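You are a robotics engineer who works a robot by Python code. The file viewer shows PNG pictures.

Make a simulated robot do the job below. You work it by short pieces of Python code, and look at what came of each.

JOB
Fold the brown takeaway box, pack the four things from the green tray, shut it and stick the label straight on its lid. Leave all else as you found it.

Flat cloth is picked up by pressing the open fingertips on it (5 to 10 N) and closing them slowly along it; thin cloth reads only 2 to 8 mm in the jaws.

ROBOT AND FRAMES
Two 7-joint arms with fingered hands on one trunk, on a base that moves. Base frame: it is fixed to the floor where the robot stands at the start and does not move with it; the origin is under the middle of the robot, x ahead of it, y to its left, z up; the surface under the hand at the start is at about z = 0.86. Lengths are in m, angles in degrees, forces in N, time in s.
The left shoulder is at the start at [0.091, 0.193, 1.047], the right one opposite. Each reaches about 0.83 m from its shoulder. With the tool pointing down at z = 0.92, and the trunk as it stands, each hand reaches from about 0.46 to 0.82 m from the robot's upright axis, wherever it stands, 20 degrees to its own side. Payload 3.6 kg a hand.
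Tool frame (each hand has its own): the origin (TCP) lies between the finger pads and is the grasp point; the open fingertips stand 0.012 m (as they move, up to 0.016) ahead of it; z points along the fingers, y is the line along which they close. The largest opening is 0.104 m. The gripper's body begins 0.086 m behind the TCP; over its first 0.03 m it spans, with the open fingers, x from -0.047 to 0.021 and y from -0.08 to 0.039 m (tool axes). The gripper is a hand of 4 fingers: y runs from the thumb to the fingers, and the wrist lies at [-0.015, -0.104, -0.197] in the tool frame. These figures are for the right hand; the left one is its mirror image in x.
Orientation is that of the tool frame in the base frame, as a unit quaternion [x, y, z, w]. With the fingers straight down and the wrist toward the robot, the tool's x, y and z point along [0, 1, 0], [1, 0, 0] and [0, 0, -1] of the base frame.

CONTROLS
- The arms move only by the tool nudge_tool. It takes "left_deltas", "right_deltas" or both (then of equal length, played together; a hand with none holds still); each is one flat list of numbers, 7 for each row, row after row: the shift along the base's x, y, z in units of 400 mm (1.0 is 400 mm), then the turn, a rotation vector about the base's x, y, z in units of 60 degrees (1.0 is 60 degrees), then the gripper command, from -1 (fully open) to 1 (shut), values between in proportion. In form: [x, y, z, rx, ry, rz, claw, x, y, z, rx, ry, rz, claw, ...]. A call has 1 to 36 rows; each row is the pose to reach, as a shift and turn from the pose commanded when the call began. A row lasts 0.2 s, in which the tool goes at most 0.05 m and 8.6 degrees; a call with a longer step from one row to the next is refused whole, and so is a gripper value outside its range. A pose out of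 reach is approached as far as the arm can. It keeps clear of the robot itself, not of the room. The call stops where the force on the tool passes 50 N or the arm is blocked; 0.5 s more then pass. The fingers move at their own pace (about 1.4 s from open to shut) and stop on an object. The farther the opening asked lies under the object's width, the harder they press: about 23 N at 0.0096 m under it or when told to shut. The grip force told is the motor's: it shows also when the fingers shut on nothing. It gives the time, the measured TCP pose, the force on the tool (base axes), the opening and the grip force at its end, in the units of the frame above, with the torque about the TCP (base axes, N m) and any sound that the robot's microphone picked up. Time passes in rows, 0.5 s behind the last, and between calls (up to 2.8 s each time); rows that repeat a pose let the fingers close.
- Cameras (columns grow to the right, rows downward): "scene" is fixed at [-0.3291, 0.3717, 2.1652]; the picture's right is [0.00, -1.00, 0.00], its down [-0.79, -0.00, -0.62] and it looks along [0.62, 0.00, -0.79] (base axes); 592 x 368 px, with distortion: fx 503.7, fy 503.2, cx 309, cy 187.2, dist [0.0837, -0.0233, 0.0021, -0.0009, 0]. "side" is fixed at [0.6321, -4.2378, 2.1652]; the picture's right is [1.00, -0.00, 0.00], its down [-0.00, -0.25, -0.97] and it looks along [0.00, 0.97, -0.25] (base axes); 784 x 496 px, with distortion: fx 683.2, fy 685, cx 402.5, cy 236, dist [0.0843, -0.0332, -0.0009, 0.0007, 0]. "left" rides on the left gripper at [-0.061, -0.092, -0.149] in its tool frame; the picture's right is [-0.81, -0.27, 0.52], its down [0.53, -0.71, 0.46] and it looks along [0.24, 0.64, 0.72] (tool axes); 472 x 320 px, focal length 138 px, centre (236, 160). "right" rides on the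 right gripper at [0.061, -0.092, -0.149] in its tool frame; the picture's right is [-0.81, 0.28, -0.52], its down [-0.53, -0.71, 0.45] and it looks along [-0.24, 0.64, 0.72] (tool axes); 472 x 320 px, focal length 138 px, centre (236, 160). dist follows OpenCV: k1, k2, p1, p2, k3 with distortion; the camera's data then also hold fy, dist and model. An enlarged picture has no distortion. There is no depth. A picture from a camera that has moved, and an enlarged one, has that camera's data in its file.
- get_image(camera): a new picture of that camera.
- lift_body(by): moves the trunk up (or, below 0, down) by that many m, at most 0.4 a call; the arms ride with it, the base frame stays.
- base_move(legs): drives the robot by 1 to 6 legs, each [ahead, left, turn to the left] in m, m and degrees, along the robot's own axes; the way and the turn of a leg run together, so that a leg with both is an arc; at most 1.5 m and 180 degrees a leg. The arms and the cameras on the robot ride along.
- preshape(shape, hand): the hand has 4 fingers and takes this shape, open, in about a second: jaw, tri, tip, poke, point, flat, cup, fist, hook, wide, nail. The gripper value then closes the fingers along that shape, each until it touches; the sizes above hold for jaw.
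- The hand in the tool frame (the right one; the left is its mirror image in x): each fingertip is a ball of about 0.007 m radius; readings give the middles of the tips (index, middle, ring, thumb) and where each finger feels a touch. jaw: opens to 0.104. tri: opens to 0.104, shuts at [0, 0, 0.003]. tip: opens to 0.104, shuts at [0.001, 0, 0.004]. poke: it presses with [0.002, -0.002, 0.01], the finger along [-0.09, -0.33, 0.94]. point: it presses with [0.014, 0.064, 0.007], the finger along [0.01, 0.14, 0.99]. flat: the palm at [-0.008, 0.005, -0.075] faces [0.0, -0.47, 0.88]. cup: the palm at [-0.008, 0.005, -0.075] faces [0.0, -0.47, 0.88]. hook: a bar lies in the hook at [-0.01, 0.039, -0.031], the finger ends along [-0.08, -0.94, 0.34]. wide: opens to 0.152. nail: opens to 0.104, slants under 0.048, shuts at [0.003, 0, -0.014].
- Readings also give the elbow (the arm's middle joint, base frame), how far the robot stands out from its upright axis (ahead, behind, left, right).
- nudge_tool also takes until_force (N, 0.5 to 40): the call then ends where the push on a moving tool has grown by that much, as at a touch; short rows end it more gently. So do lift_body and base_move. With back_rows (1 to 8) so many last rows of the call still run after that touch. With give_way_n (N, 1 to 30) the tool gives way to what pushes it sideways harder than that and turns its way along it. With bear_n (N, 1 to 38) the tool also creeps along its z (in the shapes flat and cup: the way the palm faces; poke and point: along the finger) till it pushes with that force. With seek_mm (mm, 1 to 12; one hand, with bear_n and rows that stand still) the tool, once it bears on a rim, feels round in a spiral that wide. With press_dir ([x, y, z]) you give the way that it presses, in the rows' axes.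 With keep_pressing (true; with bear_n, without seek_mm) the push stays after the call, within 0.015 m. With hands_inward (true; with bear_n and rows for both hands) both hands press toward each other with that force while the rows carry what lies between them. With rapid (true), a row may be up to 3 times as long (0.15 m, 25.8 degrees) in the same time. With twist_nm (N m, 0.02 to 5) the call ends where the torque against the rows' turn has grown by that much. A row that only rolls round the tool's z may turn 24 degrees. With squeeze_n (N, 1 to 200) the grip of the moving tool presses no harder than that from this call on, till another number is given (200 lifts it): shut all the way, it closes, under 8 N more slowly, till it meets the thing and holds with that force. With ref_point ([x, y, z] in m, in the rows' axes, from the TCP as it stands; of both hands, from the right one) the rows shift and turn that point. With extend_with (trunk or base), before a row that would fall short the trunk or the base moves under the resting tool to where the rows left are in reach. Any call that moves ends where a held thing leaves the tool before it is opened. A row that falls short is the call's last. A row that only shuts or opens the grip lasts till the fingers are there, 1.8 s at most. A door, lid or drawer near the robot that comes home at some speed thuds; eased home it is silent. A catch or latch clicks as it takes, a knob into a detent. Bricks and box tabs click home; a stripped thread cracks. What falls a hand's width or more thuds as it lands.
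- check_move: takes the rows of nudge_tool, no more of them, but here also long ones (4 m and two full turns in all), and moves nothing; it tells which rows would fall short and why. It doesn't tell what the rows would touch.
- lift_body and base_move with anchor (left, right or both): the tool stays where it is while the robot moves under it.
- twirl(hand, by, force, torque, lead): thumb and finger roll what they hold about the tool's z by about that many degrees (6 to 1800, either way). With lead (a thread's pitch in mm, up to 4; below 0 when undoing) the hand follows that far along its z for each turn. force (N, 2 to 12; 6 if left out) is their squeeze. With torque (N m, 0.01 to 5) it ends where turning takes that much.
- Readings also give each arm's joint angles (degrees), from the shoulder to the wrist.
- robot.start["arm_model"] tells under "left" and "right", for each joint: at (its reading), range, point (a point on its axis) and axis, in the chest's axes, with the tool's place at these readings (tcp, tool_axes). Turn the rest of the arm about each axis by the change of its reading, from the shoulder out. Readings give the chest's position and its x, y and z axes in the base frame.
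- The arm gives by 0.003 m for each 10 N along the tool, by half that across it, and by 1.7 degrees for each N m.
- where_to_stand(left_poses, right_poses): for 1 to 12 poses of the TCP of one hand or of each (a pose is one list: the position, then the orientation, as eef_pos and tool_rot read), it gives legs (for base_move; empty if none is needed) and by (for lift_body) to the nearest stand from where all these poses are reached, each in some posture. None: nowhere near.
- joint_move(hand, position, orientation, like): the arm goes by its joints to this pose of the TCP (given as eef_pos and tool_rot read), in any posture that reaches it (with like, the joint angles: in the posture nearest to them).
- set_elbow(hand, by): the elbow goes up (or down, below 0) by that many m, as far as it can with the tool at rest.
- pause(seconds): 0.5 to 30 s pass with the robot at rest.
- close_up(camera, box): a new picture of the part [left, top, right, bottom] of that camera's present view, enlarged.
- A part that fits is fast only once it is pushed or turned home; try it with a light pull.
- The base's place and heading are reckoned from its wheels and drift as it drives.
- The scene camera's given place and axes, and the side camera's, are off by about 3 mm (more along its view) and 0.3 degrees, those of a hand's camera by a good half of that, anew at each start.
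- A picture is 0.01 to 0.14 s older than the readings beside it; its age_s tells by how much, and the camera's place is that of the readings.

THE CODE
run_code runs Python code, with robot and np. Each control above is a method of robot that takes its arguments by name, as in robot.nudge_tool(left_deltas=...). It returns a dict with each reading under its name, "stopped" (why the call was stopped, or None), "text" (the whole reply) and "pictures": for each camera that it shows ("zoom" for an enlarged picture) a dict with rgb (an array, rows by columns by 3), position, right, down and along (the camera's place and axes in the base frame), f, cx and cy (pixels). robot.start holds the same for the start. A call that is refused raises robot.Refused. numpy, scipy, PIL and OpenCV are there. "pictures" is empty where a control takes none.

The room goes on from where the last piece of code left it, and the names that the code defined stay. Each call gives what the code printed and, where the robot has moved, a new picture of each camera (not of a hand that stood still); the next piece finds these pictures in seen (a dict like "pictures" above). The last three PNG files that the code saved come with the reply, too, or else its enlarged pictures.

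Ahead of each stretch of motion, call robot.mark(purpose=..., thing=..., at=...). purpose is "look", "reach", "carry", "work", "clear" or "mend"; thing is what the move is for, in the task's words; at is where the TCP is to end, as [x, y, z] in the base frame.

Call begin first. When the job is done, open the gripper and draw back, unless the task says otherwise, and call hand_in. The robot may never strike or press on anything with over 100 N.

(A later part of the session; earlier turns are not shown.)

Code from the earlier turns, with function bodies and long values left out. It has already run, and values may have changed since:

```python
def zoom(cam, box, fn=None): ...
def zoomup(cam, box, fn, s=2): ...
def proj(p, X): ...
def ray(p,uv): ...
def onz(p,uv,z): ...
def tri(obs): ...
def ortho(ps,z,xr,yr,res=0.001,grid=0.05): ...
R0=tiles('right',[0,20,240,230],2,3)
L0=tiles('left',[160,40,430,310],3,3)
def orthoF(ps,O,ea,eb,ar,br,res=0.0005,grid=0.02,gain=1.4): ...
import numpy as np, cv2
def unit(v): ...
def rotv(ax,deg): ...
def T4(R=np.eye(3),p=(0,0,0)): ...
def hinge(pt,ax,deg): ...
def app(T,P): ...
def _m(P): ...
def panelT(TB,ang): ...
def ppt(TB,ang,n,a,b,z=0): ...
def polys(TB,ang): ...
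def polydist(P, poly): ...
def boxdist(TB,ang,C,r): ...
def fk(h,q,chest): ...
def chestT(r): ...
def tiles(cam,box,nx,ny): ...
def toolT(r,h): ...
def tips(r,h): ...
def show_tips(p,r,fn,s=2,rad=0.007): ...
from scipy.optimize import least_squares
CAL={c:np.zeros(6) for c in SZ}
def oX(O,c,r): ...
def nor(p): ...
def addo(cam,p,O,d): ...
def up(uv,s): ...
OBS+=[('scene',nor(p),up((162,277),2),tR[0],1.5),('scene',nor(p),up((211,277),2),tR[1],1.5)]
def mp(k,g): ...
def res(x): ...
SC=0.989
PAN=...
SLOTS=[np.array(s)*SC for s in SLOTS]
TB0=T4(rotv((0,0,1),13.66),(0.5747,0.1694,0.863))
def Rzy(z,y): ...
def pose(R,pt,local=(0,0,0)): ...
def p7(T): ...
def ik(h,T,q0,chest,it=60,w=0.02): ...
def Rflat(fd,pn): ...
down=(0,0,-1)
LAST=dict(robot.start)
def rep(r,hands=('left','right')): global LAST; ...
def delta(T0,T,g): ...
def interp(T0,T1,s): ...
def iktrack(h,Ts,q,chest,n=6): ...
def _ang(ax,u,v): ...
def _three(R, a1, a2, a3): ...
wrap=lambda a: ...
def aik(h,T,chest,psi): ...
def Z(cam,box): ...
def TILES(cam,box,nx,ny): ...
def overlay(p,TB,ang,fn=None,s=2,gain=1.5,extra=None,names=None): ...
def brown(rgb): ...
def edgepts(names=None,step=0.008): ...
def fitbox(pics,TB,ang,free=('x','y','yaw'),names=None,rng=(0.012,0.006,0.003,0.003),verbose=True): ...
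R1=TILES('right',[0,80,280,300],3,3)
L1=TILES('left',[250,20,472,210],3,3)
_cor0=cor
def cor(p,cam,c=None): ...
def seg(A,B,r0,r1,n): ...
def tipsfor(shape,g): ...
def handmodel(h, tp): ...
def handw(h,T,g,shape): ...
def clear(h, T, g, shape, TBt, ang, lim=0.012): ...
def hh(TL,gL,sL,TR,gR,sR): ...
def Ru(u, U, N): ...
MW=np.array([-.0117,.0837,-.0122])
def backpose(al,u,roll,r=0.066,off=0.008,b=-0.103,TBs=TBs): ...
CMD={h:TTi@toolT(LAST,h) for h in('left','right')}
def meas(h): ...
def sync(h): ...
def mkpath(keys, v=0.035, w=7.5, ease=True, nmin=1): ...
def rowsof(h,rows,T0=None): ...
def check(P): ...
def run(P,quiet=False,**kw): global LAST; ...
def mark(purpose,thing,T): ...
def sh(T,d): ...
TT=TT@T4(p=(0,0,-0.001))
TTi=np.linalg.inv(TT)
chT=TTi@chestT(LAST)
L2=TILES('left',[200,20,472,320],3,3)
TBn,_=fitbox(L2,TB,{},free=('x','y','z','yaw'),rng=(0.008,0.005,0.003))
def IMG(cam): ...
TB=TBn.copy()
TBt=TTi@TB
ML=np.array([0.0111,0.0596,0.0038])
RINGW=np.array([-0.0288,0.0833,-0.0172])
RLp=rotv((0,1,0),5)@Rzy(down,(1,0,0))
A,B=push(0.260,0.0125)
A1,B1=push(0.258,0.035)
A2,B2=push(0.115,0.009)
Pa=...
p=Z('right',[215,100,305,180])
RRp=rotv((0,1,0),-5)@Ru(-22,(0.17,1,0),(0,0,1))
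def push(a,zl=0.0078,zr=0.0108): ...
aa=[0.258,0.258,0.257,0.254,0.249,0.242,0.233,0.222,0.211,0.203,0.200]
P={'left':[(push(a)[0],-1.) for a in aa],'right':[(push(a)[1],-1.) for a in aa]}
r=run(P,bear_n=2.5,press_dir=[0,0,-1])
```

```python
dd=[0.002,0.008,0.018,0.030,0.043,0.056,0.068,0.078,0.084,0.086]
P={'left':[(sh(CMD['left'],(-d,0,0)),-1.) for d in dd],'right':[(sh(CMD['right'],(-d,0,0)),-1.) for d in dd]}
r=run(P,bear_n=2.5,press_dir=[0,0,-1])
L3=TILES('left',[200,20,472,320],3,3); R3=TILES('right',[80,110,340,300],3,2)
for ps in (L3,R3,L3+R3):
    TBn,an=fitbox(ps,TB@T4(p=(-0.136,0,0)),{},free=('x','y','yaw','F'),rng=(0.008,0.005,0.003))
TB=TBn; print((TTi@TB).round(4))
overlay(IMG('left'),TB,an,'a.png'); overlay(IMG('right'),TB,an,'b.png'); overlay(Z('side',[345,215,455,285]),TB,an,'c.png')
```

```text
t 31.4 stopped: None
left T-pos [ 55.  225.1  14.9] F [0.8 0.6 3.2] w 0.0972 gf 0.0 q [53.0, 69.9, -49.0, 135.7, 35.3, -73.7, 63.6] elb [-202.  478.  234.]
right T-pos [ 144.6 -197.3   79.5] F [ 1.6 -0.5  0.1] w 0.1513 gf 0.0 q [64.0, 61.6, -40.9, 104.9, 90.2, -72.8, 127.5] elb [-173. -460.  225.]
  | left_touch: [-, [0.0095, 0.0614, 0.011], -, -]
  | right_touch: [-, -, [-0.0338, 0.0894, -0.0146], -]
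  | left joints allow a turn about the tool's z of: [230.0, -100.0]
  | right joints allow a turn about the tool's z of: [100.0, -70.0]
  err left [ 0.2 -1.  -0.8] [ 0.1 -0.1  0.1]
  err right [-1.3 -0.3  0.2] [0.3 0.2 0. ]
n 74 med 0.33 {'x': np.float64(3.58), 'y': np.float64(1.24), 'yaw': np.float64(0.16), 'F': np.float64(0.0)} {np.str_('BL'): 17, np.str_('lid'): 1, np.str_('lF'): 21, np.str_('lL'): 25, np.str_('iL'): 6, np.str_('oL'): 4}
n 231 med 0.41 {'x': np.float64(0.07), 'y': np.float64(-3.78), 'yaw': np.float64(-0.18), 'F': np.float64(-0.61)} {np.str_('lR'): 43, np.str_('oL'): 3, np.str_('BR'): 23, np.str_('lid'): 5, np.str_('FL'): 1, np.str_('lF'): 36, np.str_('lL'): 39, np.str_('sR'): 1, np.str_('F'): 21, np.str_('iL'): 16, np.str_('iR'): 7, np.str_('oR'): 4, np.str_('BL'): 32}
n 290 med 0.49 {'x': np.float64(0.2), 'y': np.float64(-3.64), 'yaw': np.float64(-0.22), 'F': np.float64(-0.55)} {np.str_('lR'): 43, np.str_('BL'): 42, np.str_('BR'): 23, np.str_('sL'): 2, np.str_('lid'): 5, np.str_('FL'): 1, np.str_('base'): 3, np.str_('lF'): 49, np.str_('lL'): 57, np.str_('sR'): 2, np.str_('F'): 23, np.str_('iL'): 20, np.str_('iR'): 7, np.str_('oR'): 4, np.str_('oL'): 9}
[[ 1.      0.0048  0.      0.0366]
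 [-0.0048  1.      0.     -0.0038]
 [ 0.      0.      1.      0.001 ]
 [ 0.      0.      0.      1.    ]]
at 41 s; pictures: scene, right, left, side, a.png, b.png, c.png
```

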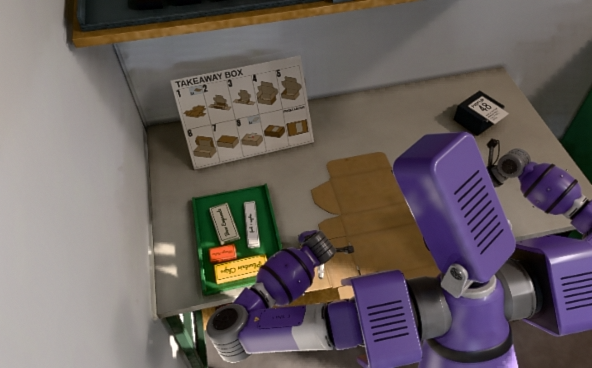

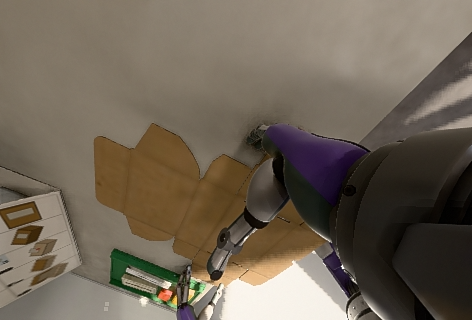

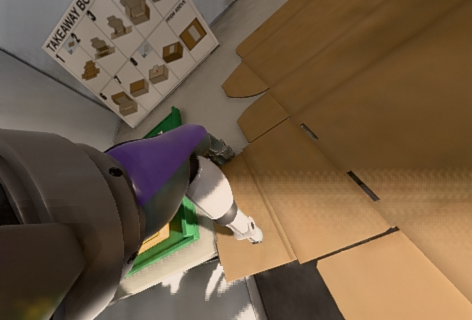

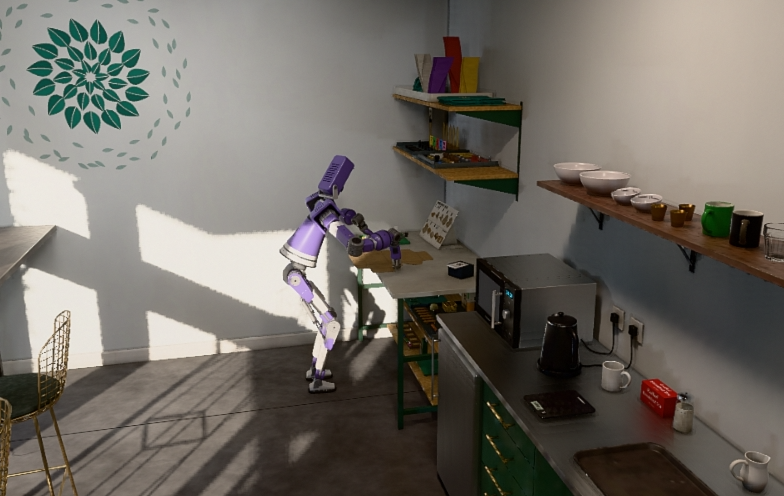

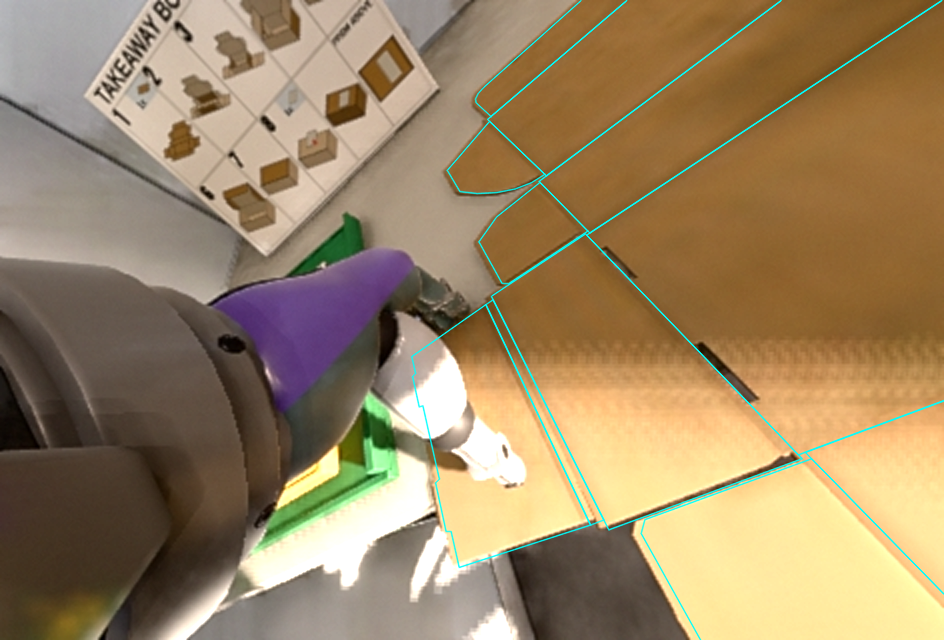

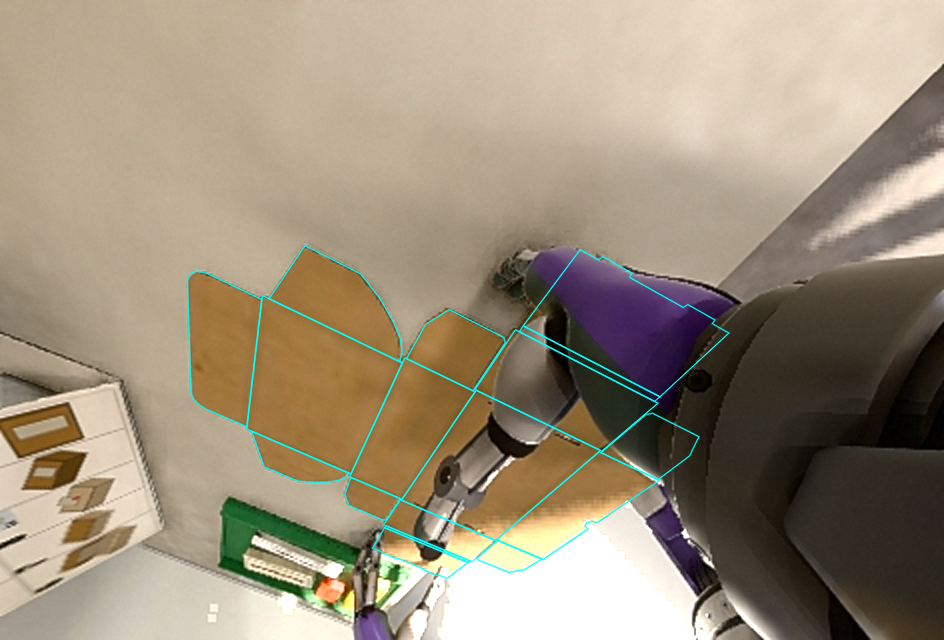

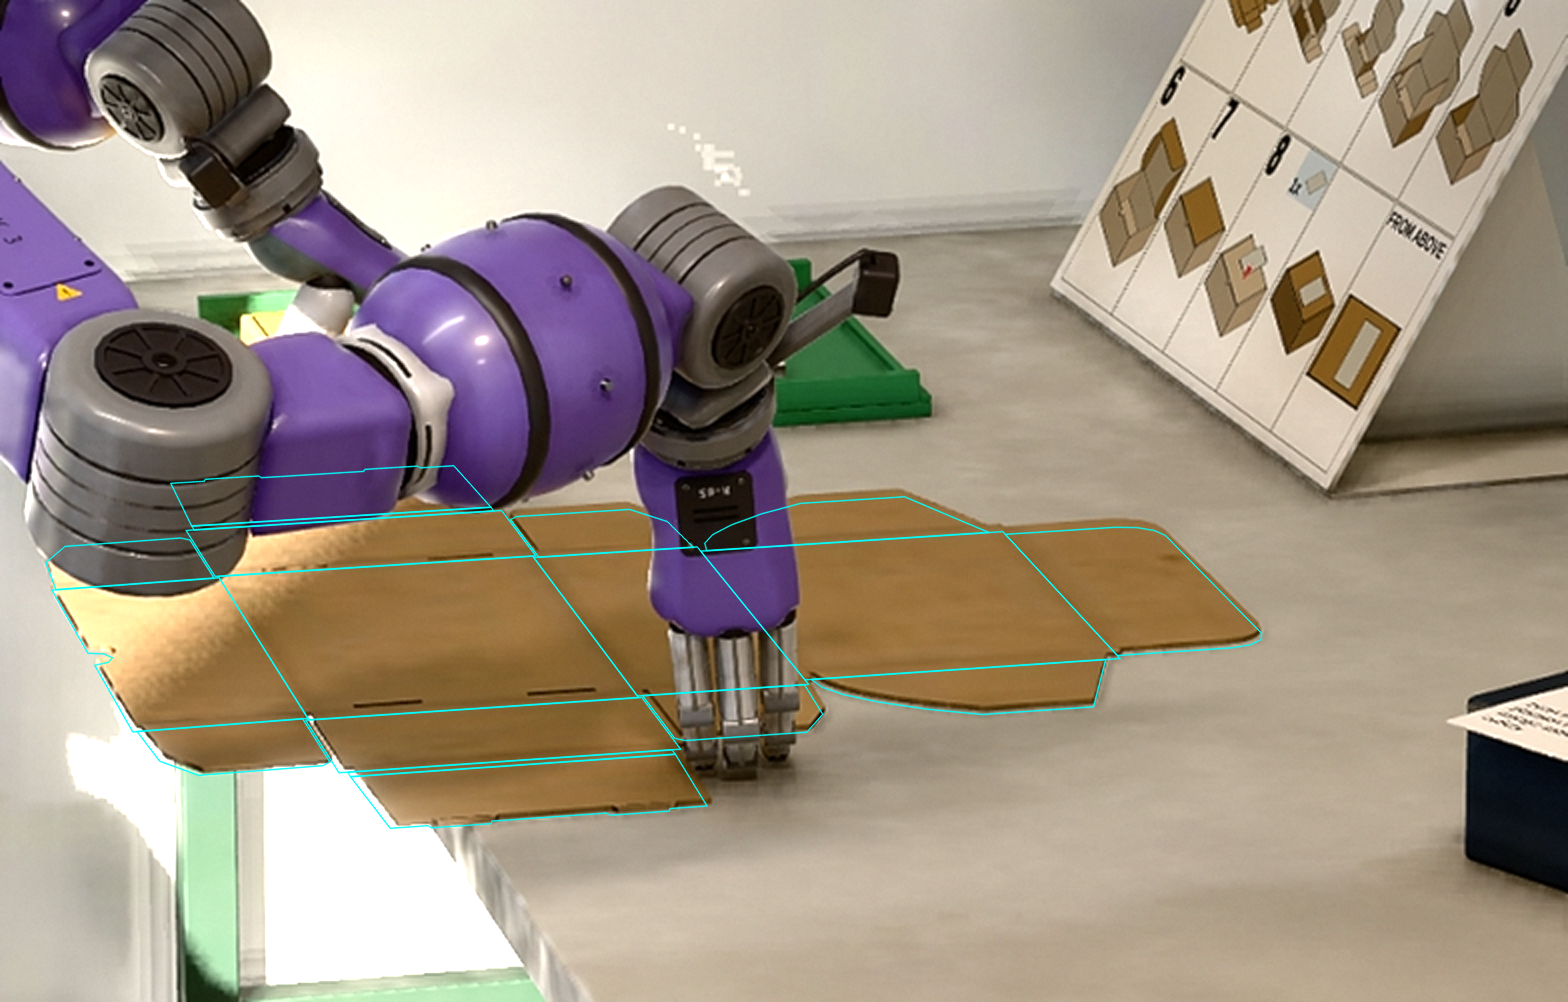

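```python
def matches(pics,TB,ang,R_=0.003,names=None):
    E=edgepts(names); nm=np.array([e[0] for e in E]); Q=np.array([e[1] for e in E]); Dd=np.array([e[2] for e in E]); Nn=np.array([e[3] for e in E])
    Ts=panelT(TB,ang)
    def world(V):
        o=np.zeros_like(V)
        for n in set(nm): o[nm==n]=app(Ts[n],V[nm==n])
        return o
    X=world(Q); X2=world(Q+Dd*.002); X3=world(Q+Nn*.002); out=[]
    for p in pics:
        br,gr=brown(p['rgb']); u=proj(p,X); t=proj(p,X2)-u; o=proj(p,X3)-u; dep=(X-p['position'])@p['along']; H,W=br.shape; M=[]
        for i in np.where((dep>0.03)&(u[:,0]>8)&(u[:,1]>8)&(u[:,0]<W-8)&(u[:,1]<H-8))[0]:
            n2=unit([t[i,1],-t[i,0]]); n2*=np.sign(n2@o[i]); sc=p['f']/dep[i]; L=max(5,int(R_*sc))+3
            ss=np.arange(-L,L+1.); uu=(u[i]+ss[:,None]*n2).astype(np.float32)
            if uu.min()<0 or uu[:,0].max()>W-1 or uu[:,1].max()>H-1: continue
            v=cv2.remap(br,uu[None,:,0],uu[None,:,1],cv2.INTER_LINEAR)[0]; g=cv2.remap(gr,uu[None,:,0],uu[None,:,1],cv2.INTER_LINEAR)[0]
            lo_,hi_=np.median(v[-3:]),np.median(v[:3])
            if hi_<0.3 or hi_-lo_<0.17 or not 0.55<np.median(g[:3])<0.85: continue
            k=np.where((v[:-1]>=(lo_+hi_)/2)&(v[1:]<(lo_+hi_)/2))[0]
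            if len(k)!=1: continue
            k=k[0]; M.append((i,u[i]+(ss[k]+(v[k]-(lo_+hi_)/2)/(v[k]-v[k+1]))*n2,n2,sc))
        if M: out.append((nor(p),Q[[m[0] for m in M]],np.array([m[1] for m in M]),np.array([m[2] for m in M]),np.array([m[3] for m in M])))
    return out
TBa=TB0.copy(); TBa[2,3]=0.862; TBb=TT@T4(p=(0.1715,0,0.001))
sets=[('left',[cor(p,'left') for p in L0],0),('right',[cor(p,'right') for p in R0],0),('left',L1,1),('right',R1,1),('left',L2,1),('left',L3,2),('right',R3,2)]
TBs_=[TBa,TBb,TB]; MM=[]
for cam,ps,k in sets:
    t_,_=fitbox(ps,TBs_[k],{},free=('x','y','z','yaw'),rng=(0.008,0.005,0.003),verbose=False)
    MM+=[(cam,k)+m for m in matches(ps,t_,{})]
def res(x):
    C={'left':x[:6],'right':x[6:12]}; r=[]
    for cam,k,p,Q,uv,n2,sc in MM:
        d=x[12+3*k:15+3*k]; X=app(TBs_[k]@T4(rotv((0,0,1),d[2]*1e3/4),(d[0],d[1],x[22])),Q*(1+x[21]))
        r+=list(((proj(_cor0(p,cam,C[cam]),X)-uv)*n2).sum(1)/sc*1e3)
    for c in C: r+=list(3*(C[c]+CAL[c])/(0.55*np.array([.003,.003,.005,.005,.005,.005])))
    return np.array(r+[x[22]/0.0002])
s=least_squares(res,np.zeros(23),loss='soft_l1',f_scale=0.7,x_scale=0.001); x=s.x
print(np.median(np.abs(res(np.zeros(23)))),np.median(np.abs(s.fun)),x[:12].reshape(2,6)*1e3,x[12:21].reshape(3,3)*1e3,x[21:])
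```

```text
0.8277098572087844 0.34230254394682347 [[ 2.3263  0.8948 -3.252  -2.2708 -2.4663 -1.3216]
 [-1.4586  3.027  -1.2154  2.5035  1.0098 -0.6601]] [[-2.1311  0.7502  0.5746]
 [-1.9174 -0.9123  0.3092]
 [-0.3772  3.2875  1.0074]] [ 0.0052 -0.0001]
at 41 s; pictures: none, as the robot has not moved
```

```python
def res(x):
    C={'left':x[:6],'right':x[6:12]}; r=[]
    for cam,k,p,Q,uv,n2,sc in MM:
        d=x[12+3*k:15+3*k]; X=app(TBs_[k]@T4(rotv((0,0,1),d[2]*1e3/4),(d[0],d[1],x[22])),Q*(1+x[21]))
        r+=list(((proj(_cor0(p,cam,C[cam]),X)-uv)*n2).sum(1)/sc*1e3+x[23]*1e3)
    r=np.array(r); r=r/(1+(r/0.7)**2)**0.25; r=list(r*0.5)
    for c in C: r+=list((C[c]+CAL[c])/(0.55*np.array([.003,.003,.005,.005,.005,.005])))
    for cam,p,uv,k,s_ in OBS:
        if cam in C and not isinstance(k,str): r+=list((proj(_cor0(p,cam,C[cam]+CAL[cam]),k)-uv)/1.0)
    return np.array(r+[x[22]/0.0004])
s=least_squares(res,np.zeros(24),x_scale=0.001); x=s.x
print(np.median(np.abs(s.fun)),x[:12].reshape(2,6)*1e3,x[12:21].reshape(3,3)*1e3,x[21:],s.fun[-9:])
```

```text
0.1752635492879478 [[ 1.4177  0.4911 -3.1452 -2.0021 -2.3366 -1.0166]
 [-0.834   1.1542 -1.6053  0.3484  0.3587 -0.6759]] [[-1.0067  0.8998  0.4225]
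 [-1.1101 -0.5669  0.176 ]
 [-0.123   2.5784  0.724 ]] [ 0.0039 -0.      0.0006] [ 0.0929 -1.7391  0.6639 -0.4421 -0.5459 -0.9393 -1.2848 -0.8428 -0.0331]
at 41 s; pictures: none, as the robot has not moved
```

```python
CAL['left']+=x[:6]; CAL['right']+=x[6:12]
TB=TB@T4(rotv((0,0,1),x[20]*250),(x[18],x[19],0))
k=1+x[21]; SC*=k
PAN={n:(par,None if pt is None else tuple(np.array(pt)*k),ax,[tuple(np.array(q)*k) for q in poly]) for n,(par,pt,ax,poly) in PAN.items()}
SLOTS=[s_*k for s_ in SLOTS]; TBt=TTi@TB; print(SC,TBt[:3,3])
CMD['left']=sh(meas('left'),(0,0,-0.0008)); sync('right')
print(LAST['left_fingertips'])
THL=np.array(LAST['left_fingertips'][3])
RL1=rotv((0,1,0),-1.8)@Rzy(down,(1,0,0))
L_touch=pose(RL1,(-0.030,-0.004,0.0095),THL)
def tilt(d): return hinge((0,0,0),(0,1,0),-d)
Rpre=pose(Ru(28,(0.05,1,0),(0,0,1)),(0.178,-0.235,0.030),MW)
print(clear('right',Rpre,-1,'wide',tilt(18)@TBt,{'B':-8},0.02)); print(clear('left',L_touch,-1,'jaw',TBt,{},0.02))
Pa=mkpath({'left':[sh(CMD['left'],(0.004,-0.004,0.018)),sh(L_touch,(0,0.01,0.022)),L_touch],'right':[sh(CMD['right'],(0.006,0,0.012)),sh(interp(CMD['right'],Rpre,0.9),(0,0,0.008)),Rpre]},v=[0.02,0.04,0.012])
check(Pa)
for T,g in Pa['right']: print(clear('right',T,g,'wide',TBt,{},0.006),end=' | ')
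```

```text
0.9928390648900329 [ 0.0365 -0.0012  0.001 ]
[[-0.0061, 0.0591, 0.0029], [0.0111, 0.0606, 0.0033], [0.0282, 0.0599, -0.0007], [0.0007, -0.0584, 0.0005]]
TABLE:prox+7
base:tht-1 base:tip0+1 base:tip1+1 TABLE:tip1+3 F:tht+4 base:tip2+5 base:thm+16 base:mid+17 B:tip0+19 B:tip1+19 F:thm+20
13 rows: ['every row is in reach']
TABLE:tip2+4 iR:tip2+5 |  |  |  |  |  |  |  |  |  |  |  |  |
at 43 s; pictures: scene, side
```

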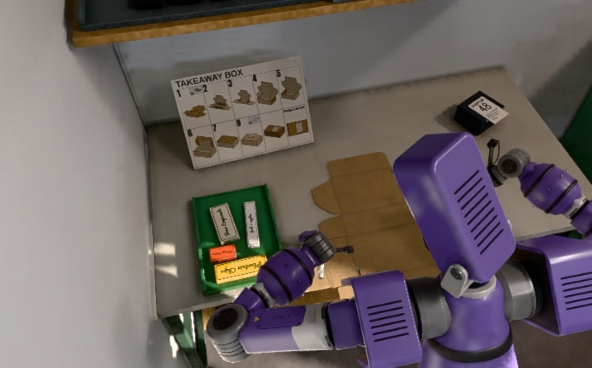

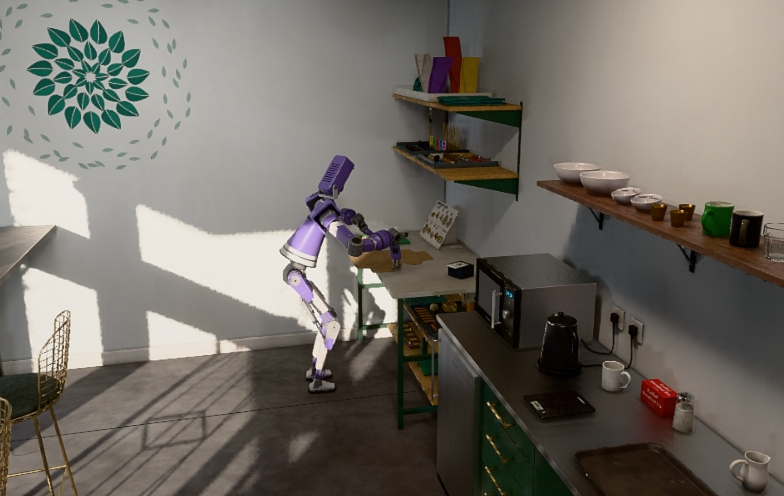

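```python
RL1=rotv((0,1,0),-3.2)@Rzy(down,(1,0,0))
L_touch=pose(RL1,(-0.030,-0.004,0.0098),THL)
Pa=mkpath({'left':[sh(CMD['left'],(0.004,-0.004,0.018)),sh(L_touch,(0,0.01,0.022)),L_touch],'right':[sh(CMD['right'],(0.006,0,0.012)),sh(interp(CMD['right'],Rpre,0.9),(0,0,0.008)),Rpre]},v=[0.02,0.04,0.010])
tl=[1,3,6,9,12,15,17,18]
Pb={'left':Pa['left']+[(tilt(d)@L_touch,-1.) for d in tl],'right':Pa['right']+[(Rpre,-1.)]*len(tl)}
check(Pb)
mark('work','box blank: rock it up over the table edge',tilt(18)@L_touch)
r=run(Pb)
def snap(side=True):
    global PL,PR,PS,PC
    PL=IMG('left'); PR=IMG('right'); PS=Z('side',[335,195,465,280]); PC=Z('scene',[270,130,470,330])
def views(TB,an,which='LRS'):
    for c,n in zip(which,'abc'): overlay({'L':PL,'R':PR,'S':PS,'C':PC}[c],TB,an,n+'.png',s={'L':2.5,'R':2.5,'S':1.7,'C':2}[c])
snap(); views(TT@tilt(18)@TBt,{'B':-6})
```

```text
21 rows: ['every row is in reach']
t 49.7 stopped: None
left T-pos [22.3 -3.2 24.1] F [-2.4  0.6  3.3] w 0.0955 gf 0.1 q [61.0, 23.9, -86.6, 135.4, -21.6, -109.6, 79.3] elb [-106.  286.   99.]
right T-pos [ 188.  -264.   110.9] F [-0.7 -0.8 -0.7] w 0.1513 gf 0.1 q [68.3, 40.7, -28.5, 41.1, 127.9, -100.8, 78.0] elb [-101. -388.  179.]
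  | left_touch: [-, -, -, [-0.001, -0.0638, 0.0068]]
  | left joints allow a turn about the tool's z of: [290.0, -60.0]
  | right joints allow a turn about the tool's z of: [10.0, -130.0]
  err left [-0.4  1.5  2.5] [ 0.3  0.7 -0. ]
  err right [-0.3  0.1  1.3] [ 0.2 -0.1 -0.2]
at 51 s; pictures: scene, right, left, side, a.png, b.png, c.png
```

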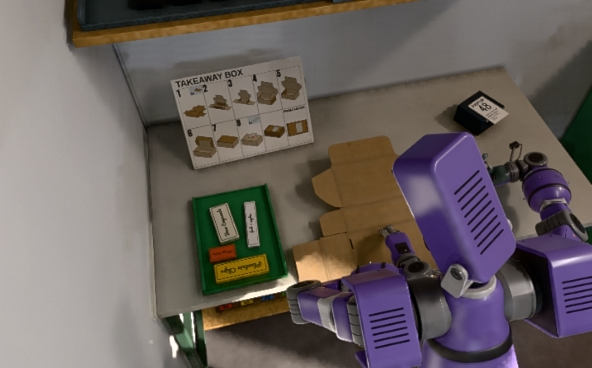

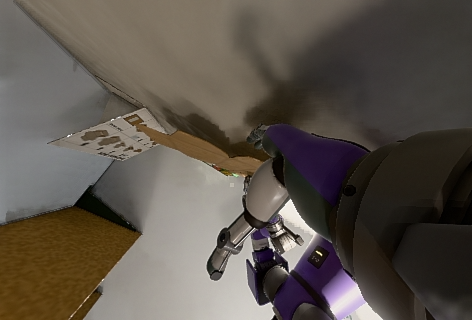

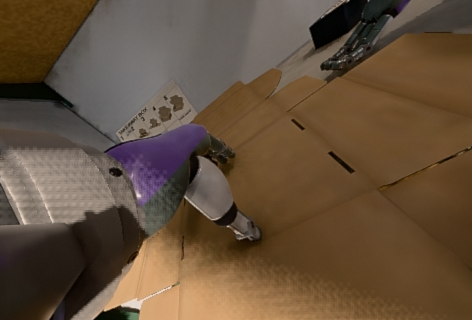

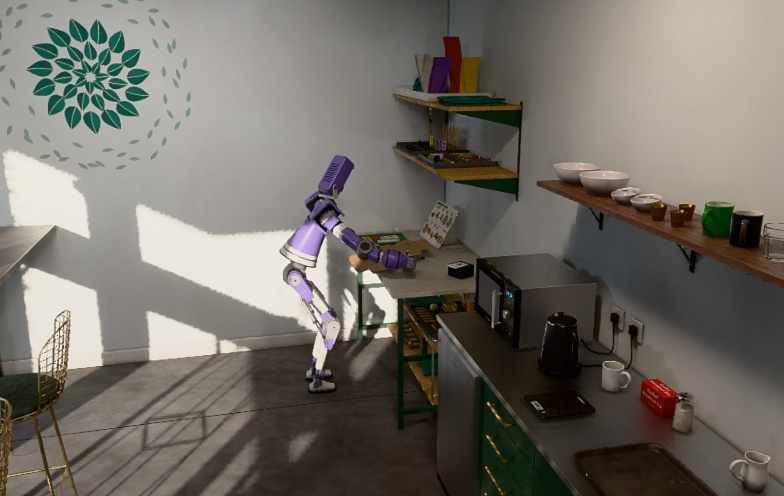

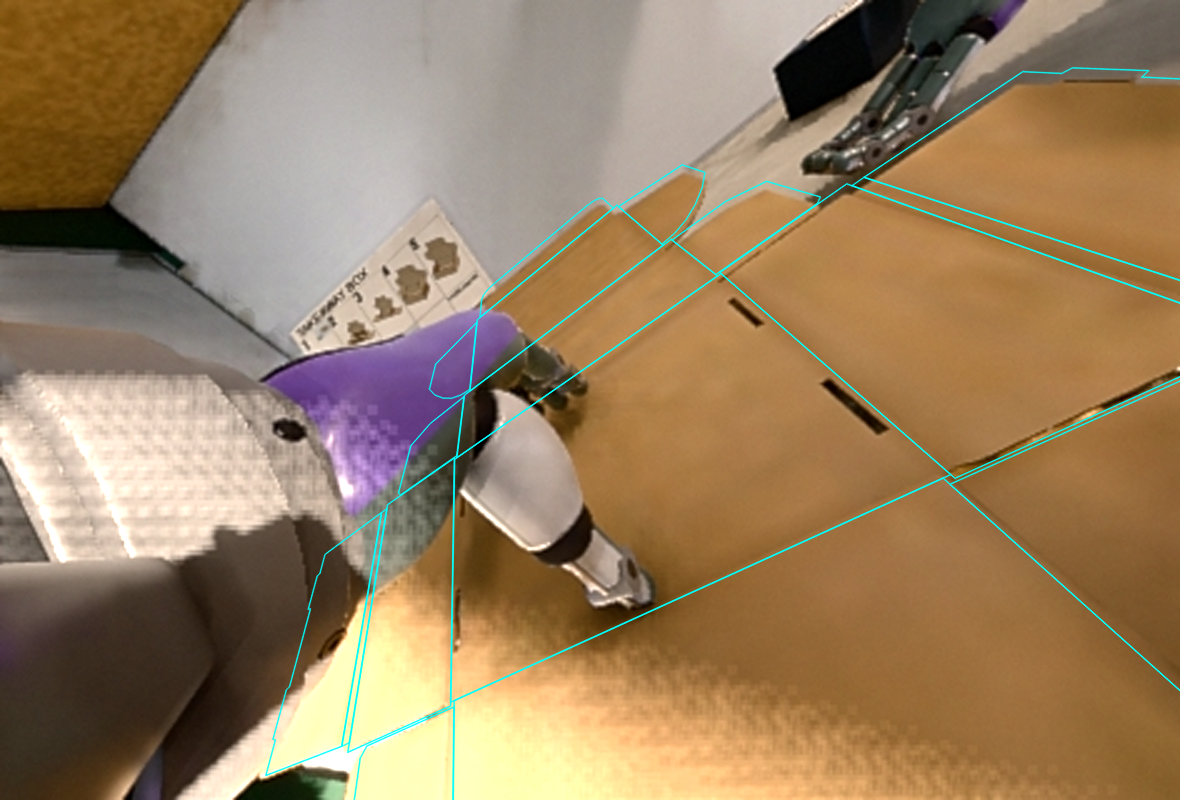

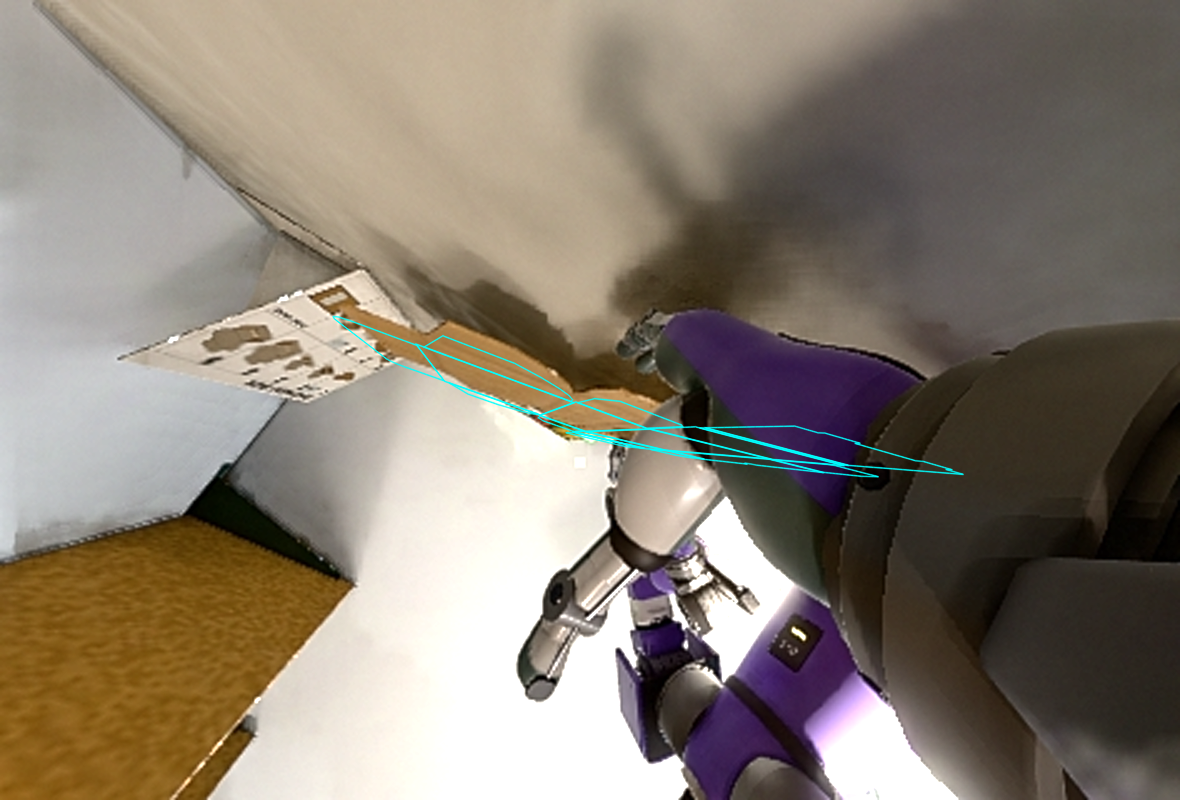

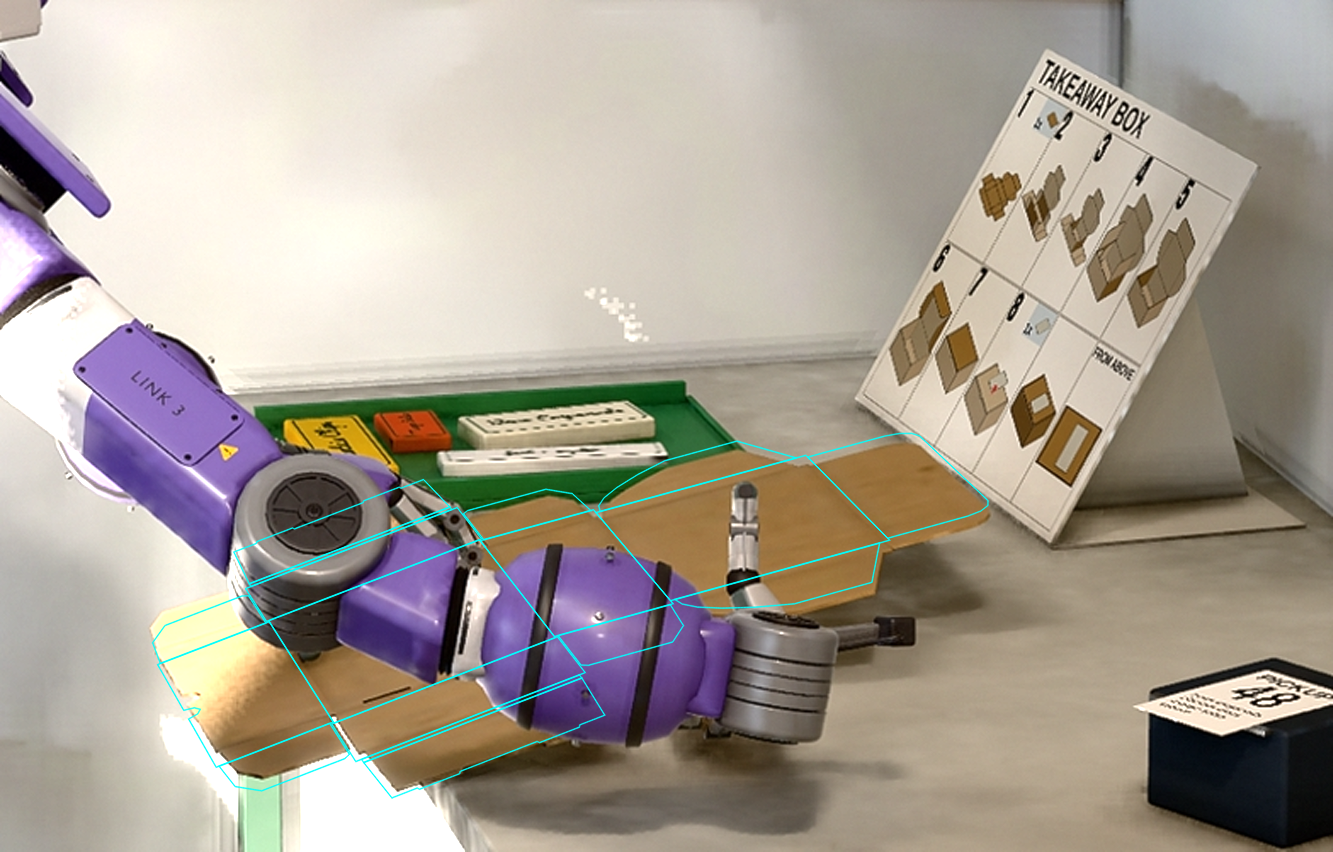

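```python
Rz=[Z('right',[120,110,200,170]),Z('right',[190,130,280,190])]; Lz=TILES('left',[170,20,472,130],3,1)
TBn,an=fitbox(Rz+Lz+[PS],TT@tilt(15.5)@TBt,{'B':-4},free=('x','y','z','pitch','B','lid'),rng=(0.008,0.005,0.003))
TBtilt=TTi@TBn; print(TBtilt.round(4),np.degrees(np.arcsin(TBtilt[2,0])))
for n,a,b in (('B',78,-118),('B',158,-118),('BR',80,-190),('BR',141,-190),('lR',226,-182),('lF',384,0)): print(n,a,b,(ppt(TBtilt,an,n,a,b)*1e3).round(1))
overlay(Rz[1],TBn,an,'a.png'); overlay(Lz[1],TBn,an,'b.png')
```

```text
n 398 med 1.6 {'x': np.float64(1.96), 'y': np.float64(0.63), 'z': np.float64(4.45), 'pitch': np.float64(-0.39), 'B': np.float64(-2.67), 'lid': np.float64(2.85)} {np.str_('lR'): 61, np.str_('oL'): 11, np.str_('B'): 6, np.str_('BR'): 28, np.str_('sL'): 10, np.str_('lid'): 33, np.str_('base'): 12, np.str_('lF'): 105, np.str_('lL'): 57, np.str_('sR'): 1, np.str_('F'): 6, np.str_('iL'): 7, np.str_('FR'): 12, np.str_('iR'): 23, np.str_('oR'): 4, np.str_('BL'): 22}
[[ 0.9618  0.0015 -0.2738  0.0356]
 [-0.0016  1.      0.     -0.0006]
 [ 0.2738  0.0004  0.9618  0.0155]
 [ 0.      0.      0.      1.    ]] 15.888951558135489
B 78 -118 [ 110.5 -118.7   36.7]
B 158 -118 [ 189.4 -118.8   49.5]
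BR 80 -190 [ 112.3 -190.7   37. ]
BR 141 -190 [ 172.5 -190.8   46.8]
lR 226 -182 [ 255.8 -182.9   63.7]
lF 384 0 [410.6  -1.2  96.8]
at 55 s; pictures: a.png, b.png
```

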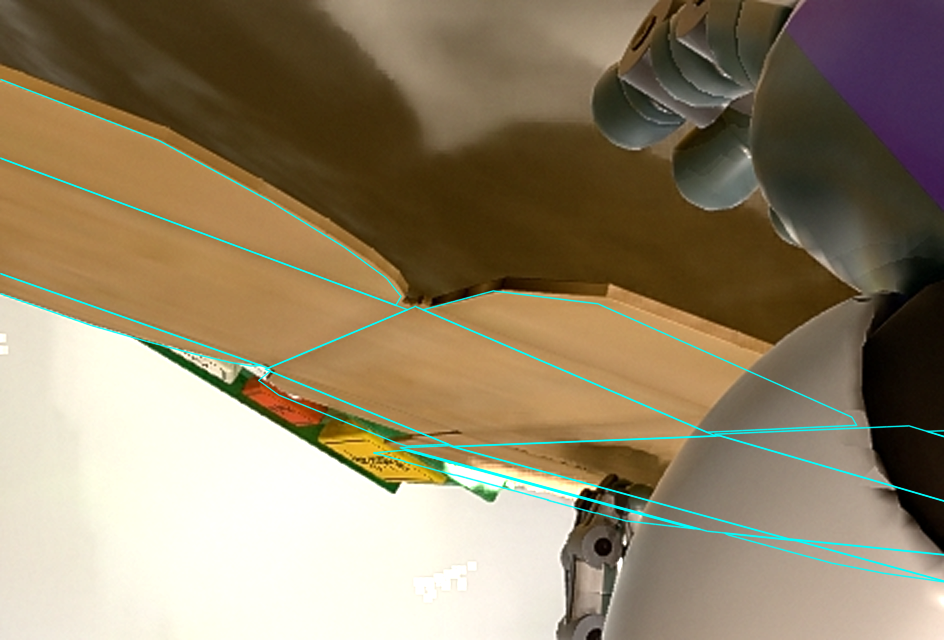

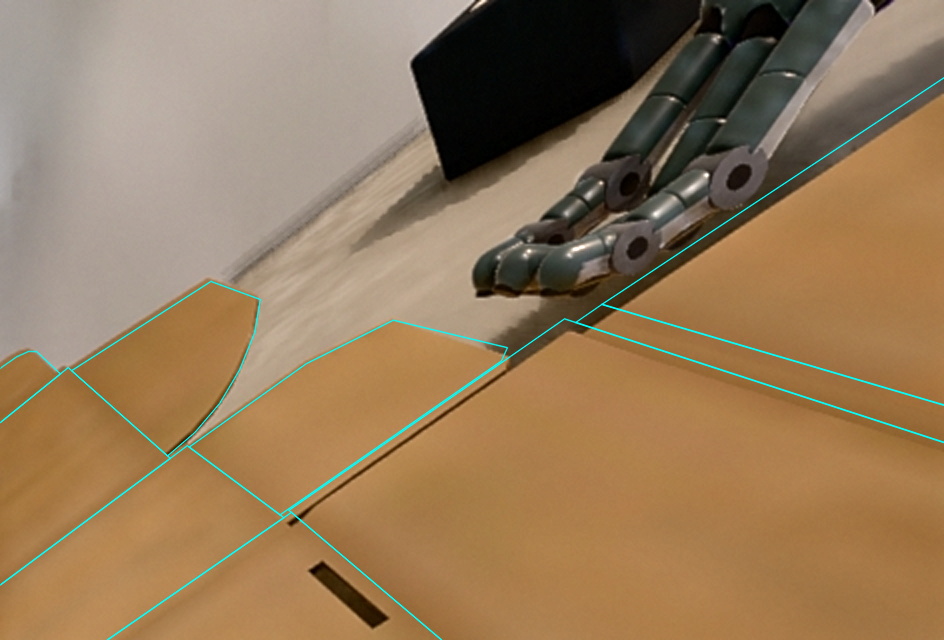

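```python
def backpose(al,u,roll,dip=0,r=0.071,off=0.0085,b=-0.103,yaw=0):
    a=np.radians(al); P=app(TBt,[0.077+r*np.cos(a)+off*np.sin(a),b,r*np.sin(a)-off*np.cos(a)]); ro=np.radians(roll)
    n=np.array([-np.sin(a),0,np.cos(a)])
    R=rotv(n,dip)@Ru(u,(0,1,0),(-np.sin(ro),0,np.cos(ro)))
    return pose(R,P,MW)
keysB=[(40,38,22,0),(52,44,38,4),(65,46,55,8),(80,46,72,10),(92,46,85,11),(104,46,97,11),(116,46,108,10),(128,46,118,8)]
for k in keysB:
    T=backpose(*k); print(k,clear('right',T,-1,'wide',TBt,{'B':k[0]},0.008),'wr z',app(T,[-.015,-.104,-.197]).round(3),hh(tilt(-3)@L_touch,-1,'jaw',T,-1,'wide'))
Rin=pose(Ru(32,(0.02,1,0),(-0.12,0,1)),(0.176,-0.104,0.040),MW)
for s_ in (0.25,0.5,0.75,1): print(clear('right',interp(Rpre,Rin,s_),-1,'wide',tilt(18.5)@TBt,{'B':-3.5},0.008))
```

```text
(40, 38, 22, 0) BR:prox-9 BR:palm-6 B:tip2-2 B:tip1+1 BR:tip2+2 BR:mid+4 B:mid+5 lid:tip1+5 lid:tip0+7 BR:tip1+8 TABLE:prox+8 wr z [ 0.157 -0.366  0.071] 103(mid,tip2)
(52, 44, 38, 4) B:tip2+0 BR:palm+0 B:tip1+1 BR:prox+1 BR:tip2+4 lid:tip1+5 lid:tip0+6 B:tip0+7 BR:mid+7 B:mid+8 lR:tip0+8 wr z [ 0.168 -0.367  0.069] 100(mid,tip2)
(65, 46, 55, 8) B:tip1+1 B:tip2+1 BR:palm+4 lid:tip0+4 BR:tip2+5 lid:tip1+5 B:tip0+6 BR:prox+6 lR:tip0+7 wr z [ 0.167 -0.366  0.091] 97(mid,tip2)
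(80, 46, 72, 10) B:tip1+1 B:tip2+2 lid:tip0+4 BR:palm+5 BR:tip2+5 lid:tip1+5 B:tip0+6 BR:prox+7 lR:tip0+7 wr z [ 0.143 -0.364  0.111] 90(prox,tip1)
(92, 46, 85, 11) B:tip1+1 B:tip2+2 lid:tip0+3 BR:palm+5 BR:tip2+5 lid:tip1+5 B:tip0+6 BR:prox+7 lR:tip0+7 wr z [ 0.12  -0.364  0.119] 83(prox,tip1)
(104, 46, 97, 11) B:tip1+1 B:tip2+2 lid:tip0+3 BR:palm+5 BR:tip2+5 lid:tip1+5 B:tip0+6 BR:prox+7 lR:tip0+7 wr z [ 0.095 -0.364  0.118] 75(prox,tip0)
(116, 46, 108, 10) B:tip1+1 B:tip2+2 lid:tip0+4 BR:palm+5 BR:tip2+5 lid:tip1+5 B:tip0+6 BR:prox+7 lR:tip0+7 wr z [ 0.073 -0.364  0.107] 70(prox,tip0)
(128, 46, 118, 8) B:tip1+1 B:tip2+1 BR:palm+4 lid:tip0+4 BR:tip2+5 lid:tip1+5 B:tip0+6 BR:prox+6 lR:tip0+7 wr z [ 0.058 -0.366  0.089] 68(prox,tip0)


BR:prox+7
BR:prox-9 BR:palm-8 B:tip1+7 B:tip2+7
at 55 s; pictures: none, as the robot has not moved
```

```python
Rin=pose(Ru(35,(0.02,1,0),(-0.15,0,1)),(0.174,-0.104,0.046),MW)
Pa=mkpath({'left':[tilt(22)@L_touch,tilt(22)@L_touch],'right':[sh(interp(Rpre,Rin,0.35),(0,0,-0.003)),Rin]},v=0.022)
MLn=np.array(LAST['left_fingertips'][1])
L_hold=pose(rotv((0,1,0),2.0)@Rzy(down,(1,0,0)),(0.089,0.006,0.0093-0.0035),MLn)
R40=backpose(44,40,26,0)
tl=[21,18,14,10,6,3,0.5]
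Pb={'left':[(tilt(d)@L_touch,-1.) for d in tl]+[(interp(L_touch,L_hold,s_),-1.) for s_ in (0.4,0.7,0.9,1)],'right':[(interp(Rin,R40,min(1,(i+1)/7)),-1.) for i in range(11)]}
mark('reach','back wall of the box',Rin)
r=run(Pa)
snap(); views(TT@tilt(19.5)@TBt,{'B':-3},'LR')
```

```text
t 57.1 stopped: None
left T-pos [19.9 -3.  24.1] F [-1.4  0.1  1.8] w 0.094 gf 0.1 q [57.4, 24.3, -87.5, 135.1, -30.0, -107.5, 77.7] elb [-121.  290.   88.]
right T-pos [ 174.9 -142.1  123.4] F [ 0.2 -0.7 -0.4] w 0.1513 gf 0.0 q [57.0, 35.4, -26.5, 65.6, 130.8, -83.8, 78.5] elb [-130. -368.  131.]
  | left_touch: [-, -, -, [-0.0028, -0.0616, 0.0075]]
  | left joints allow a turn about the tool's z of: [280.0, -60.0]
  | right joints allow a turn about the tool's z of: [40.0, -140.0]
  err left [-1.2  1.7  0.9] [ 0.2  0.6 -0.5]
  err right [ 1.3 -0.1  0.9] [-0.2  0.1  0. ]
at 59 s; pictures: scene, right, left, side, a.png, b.png
```

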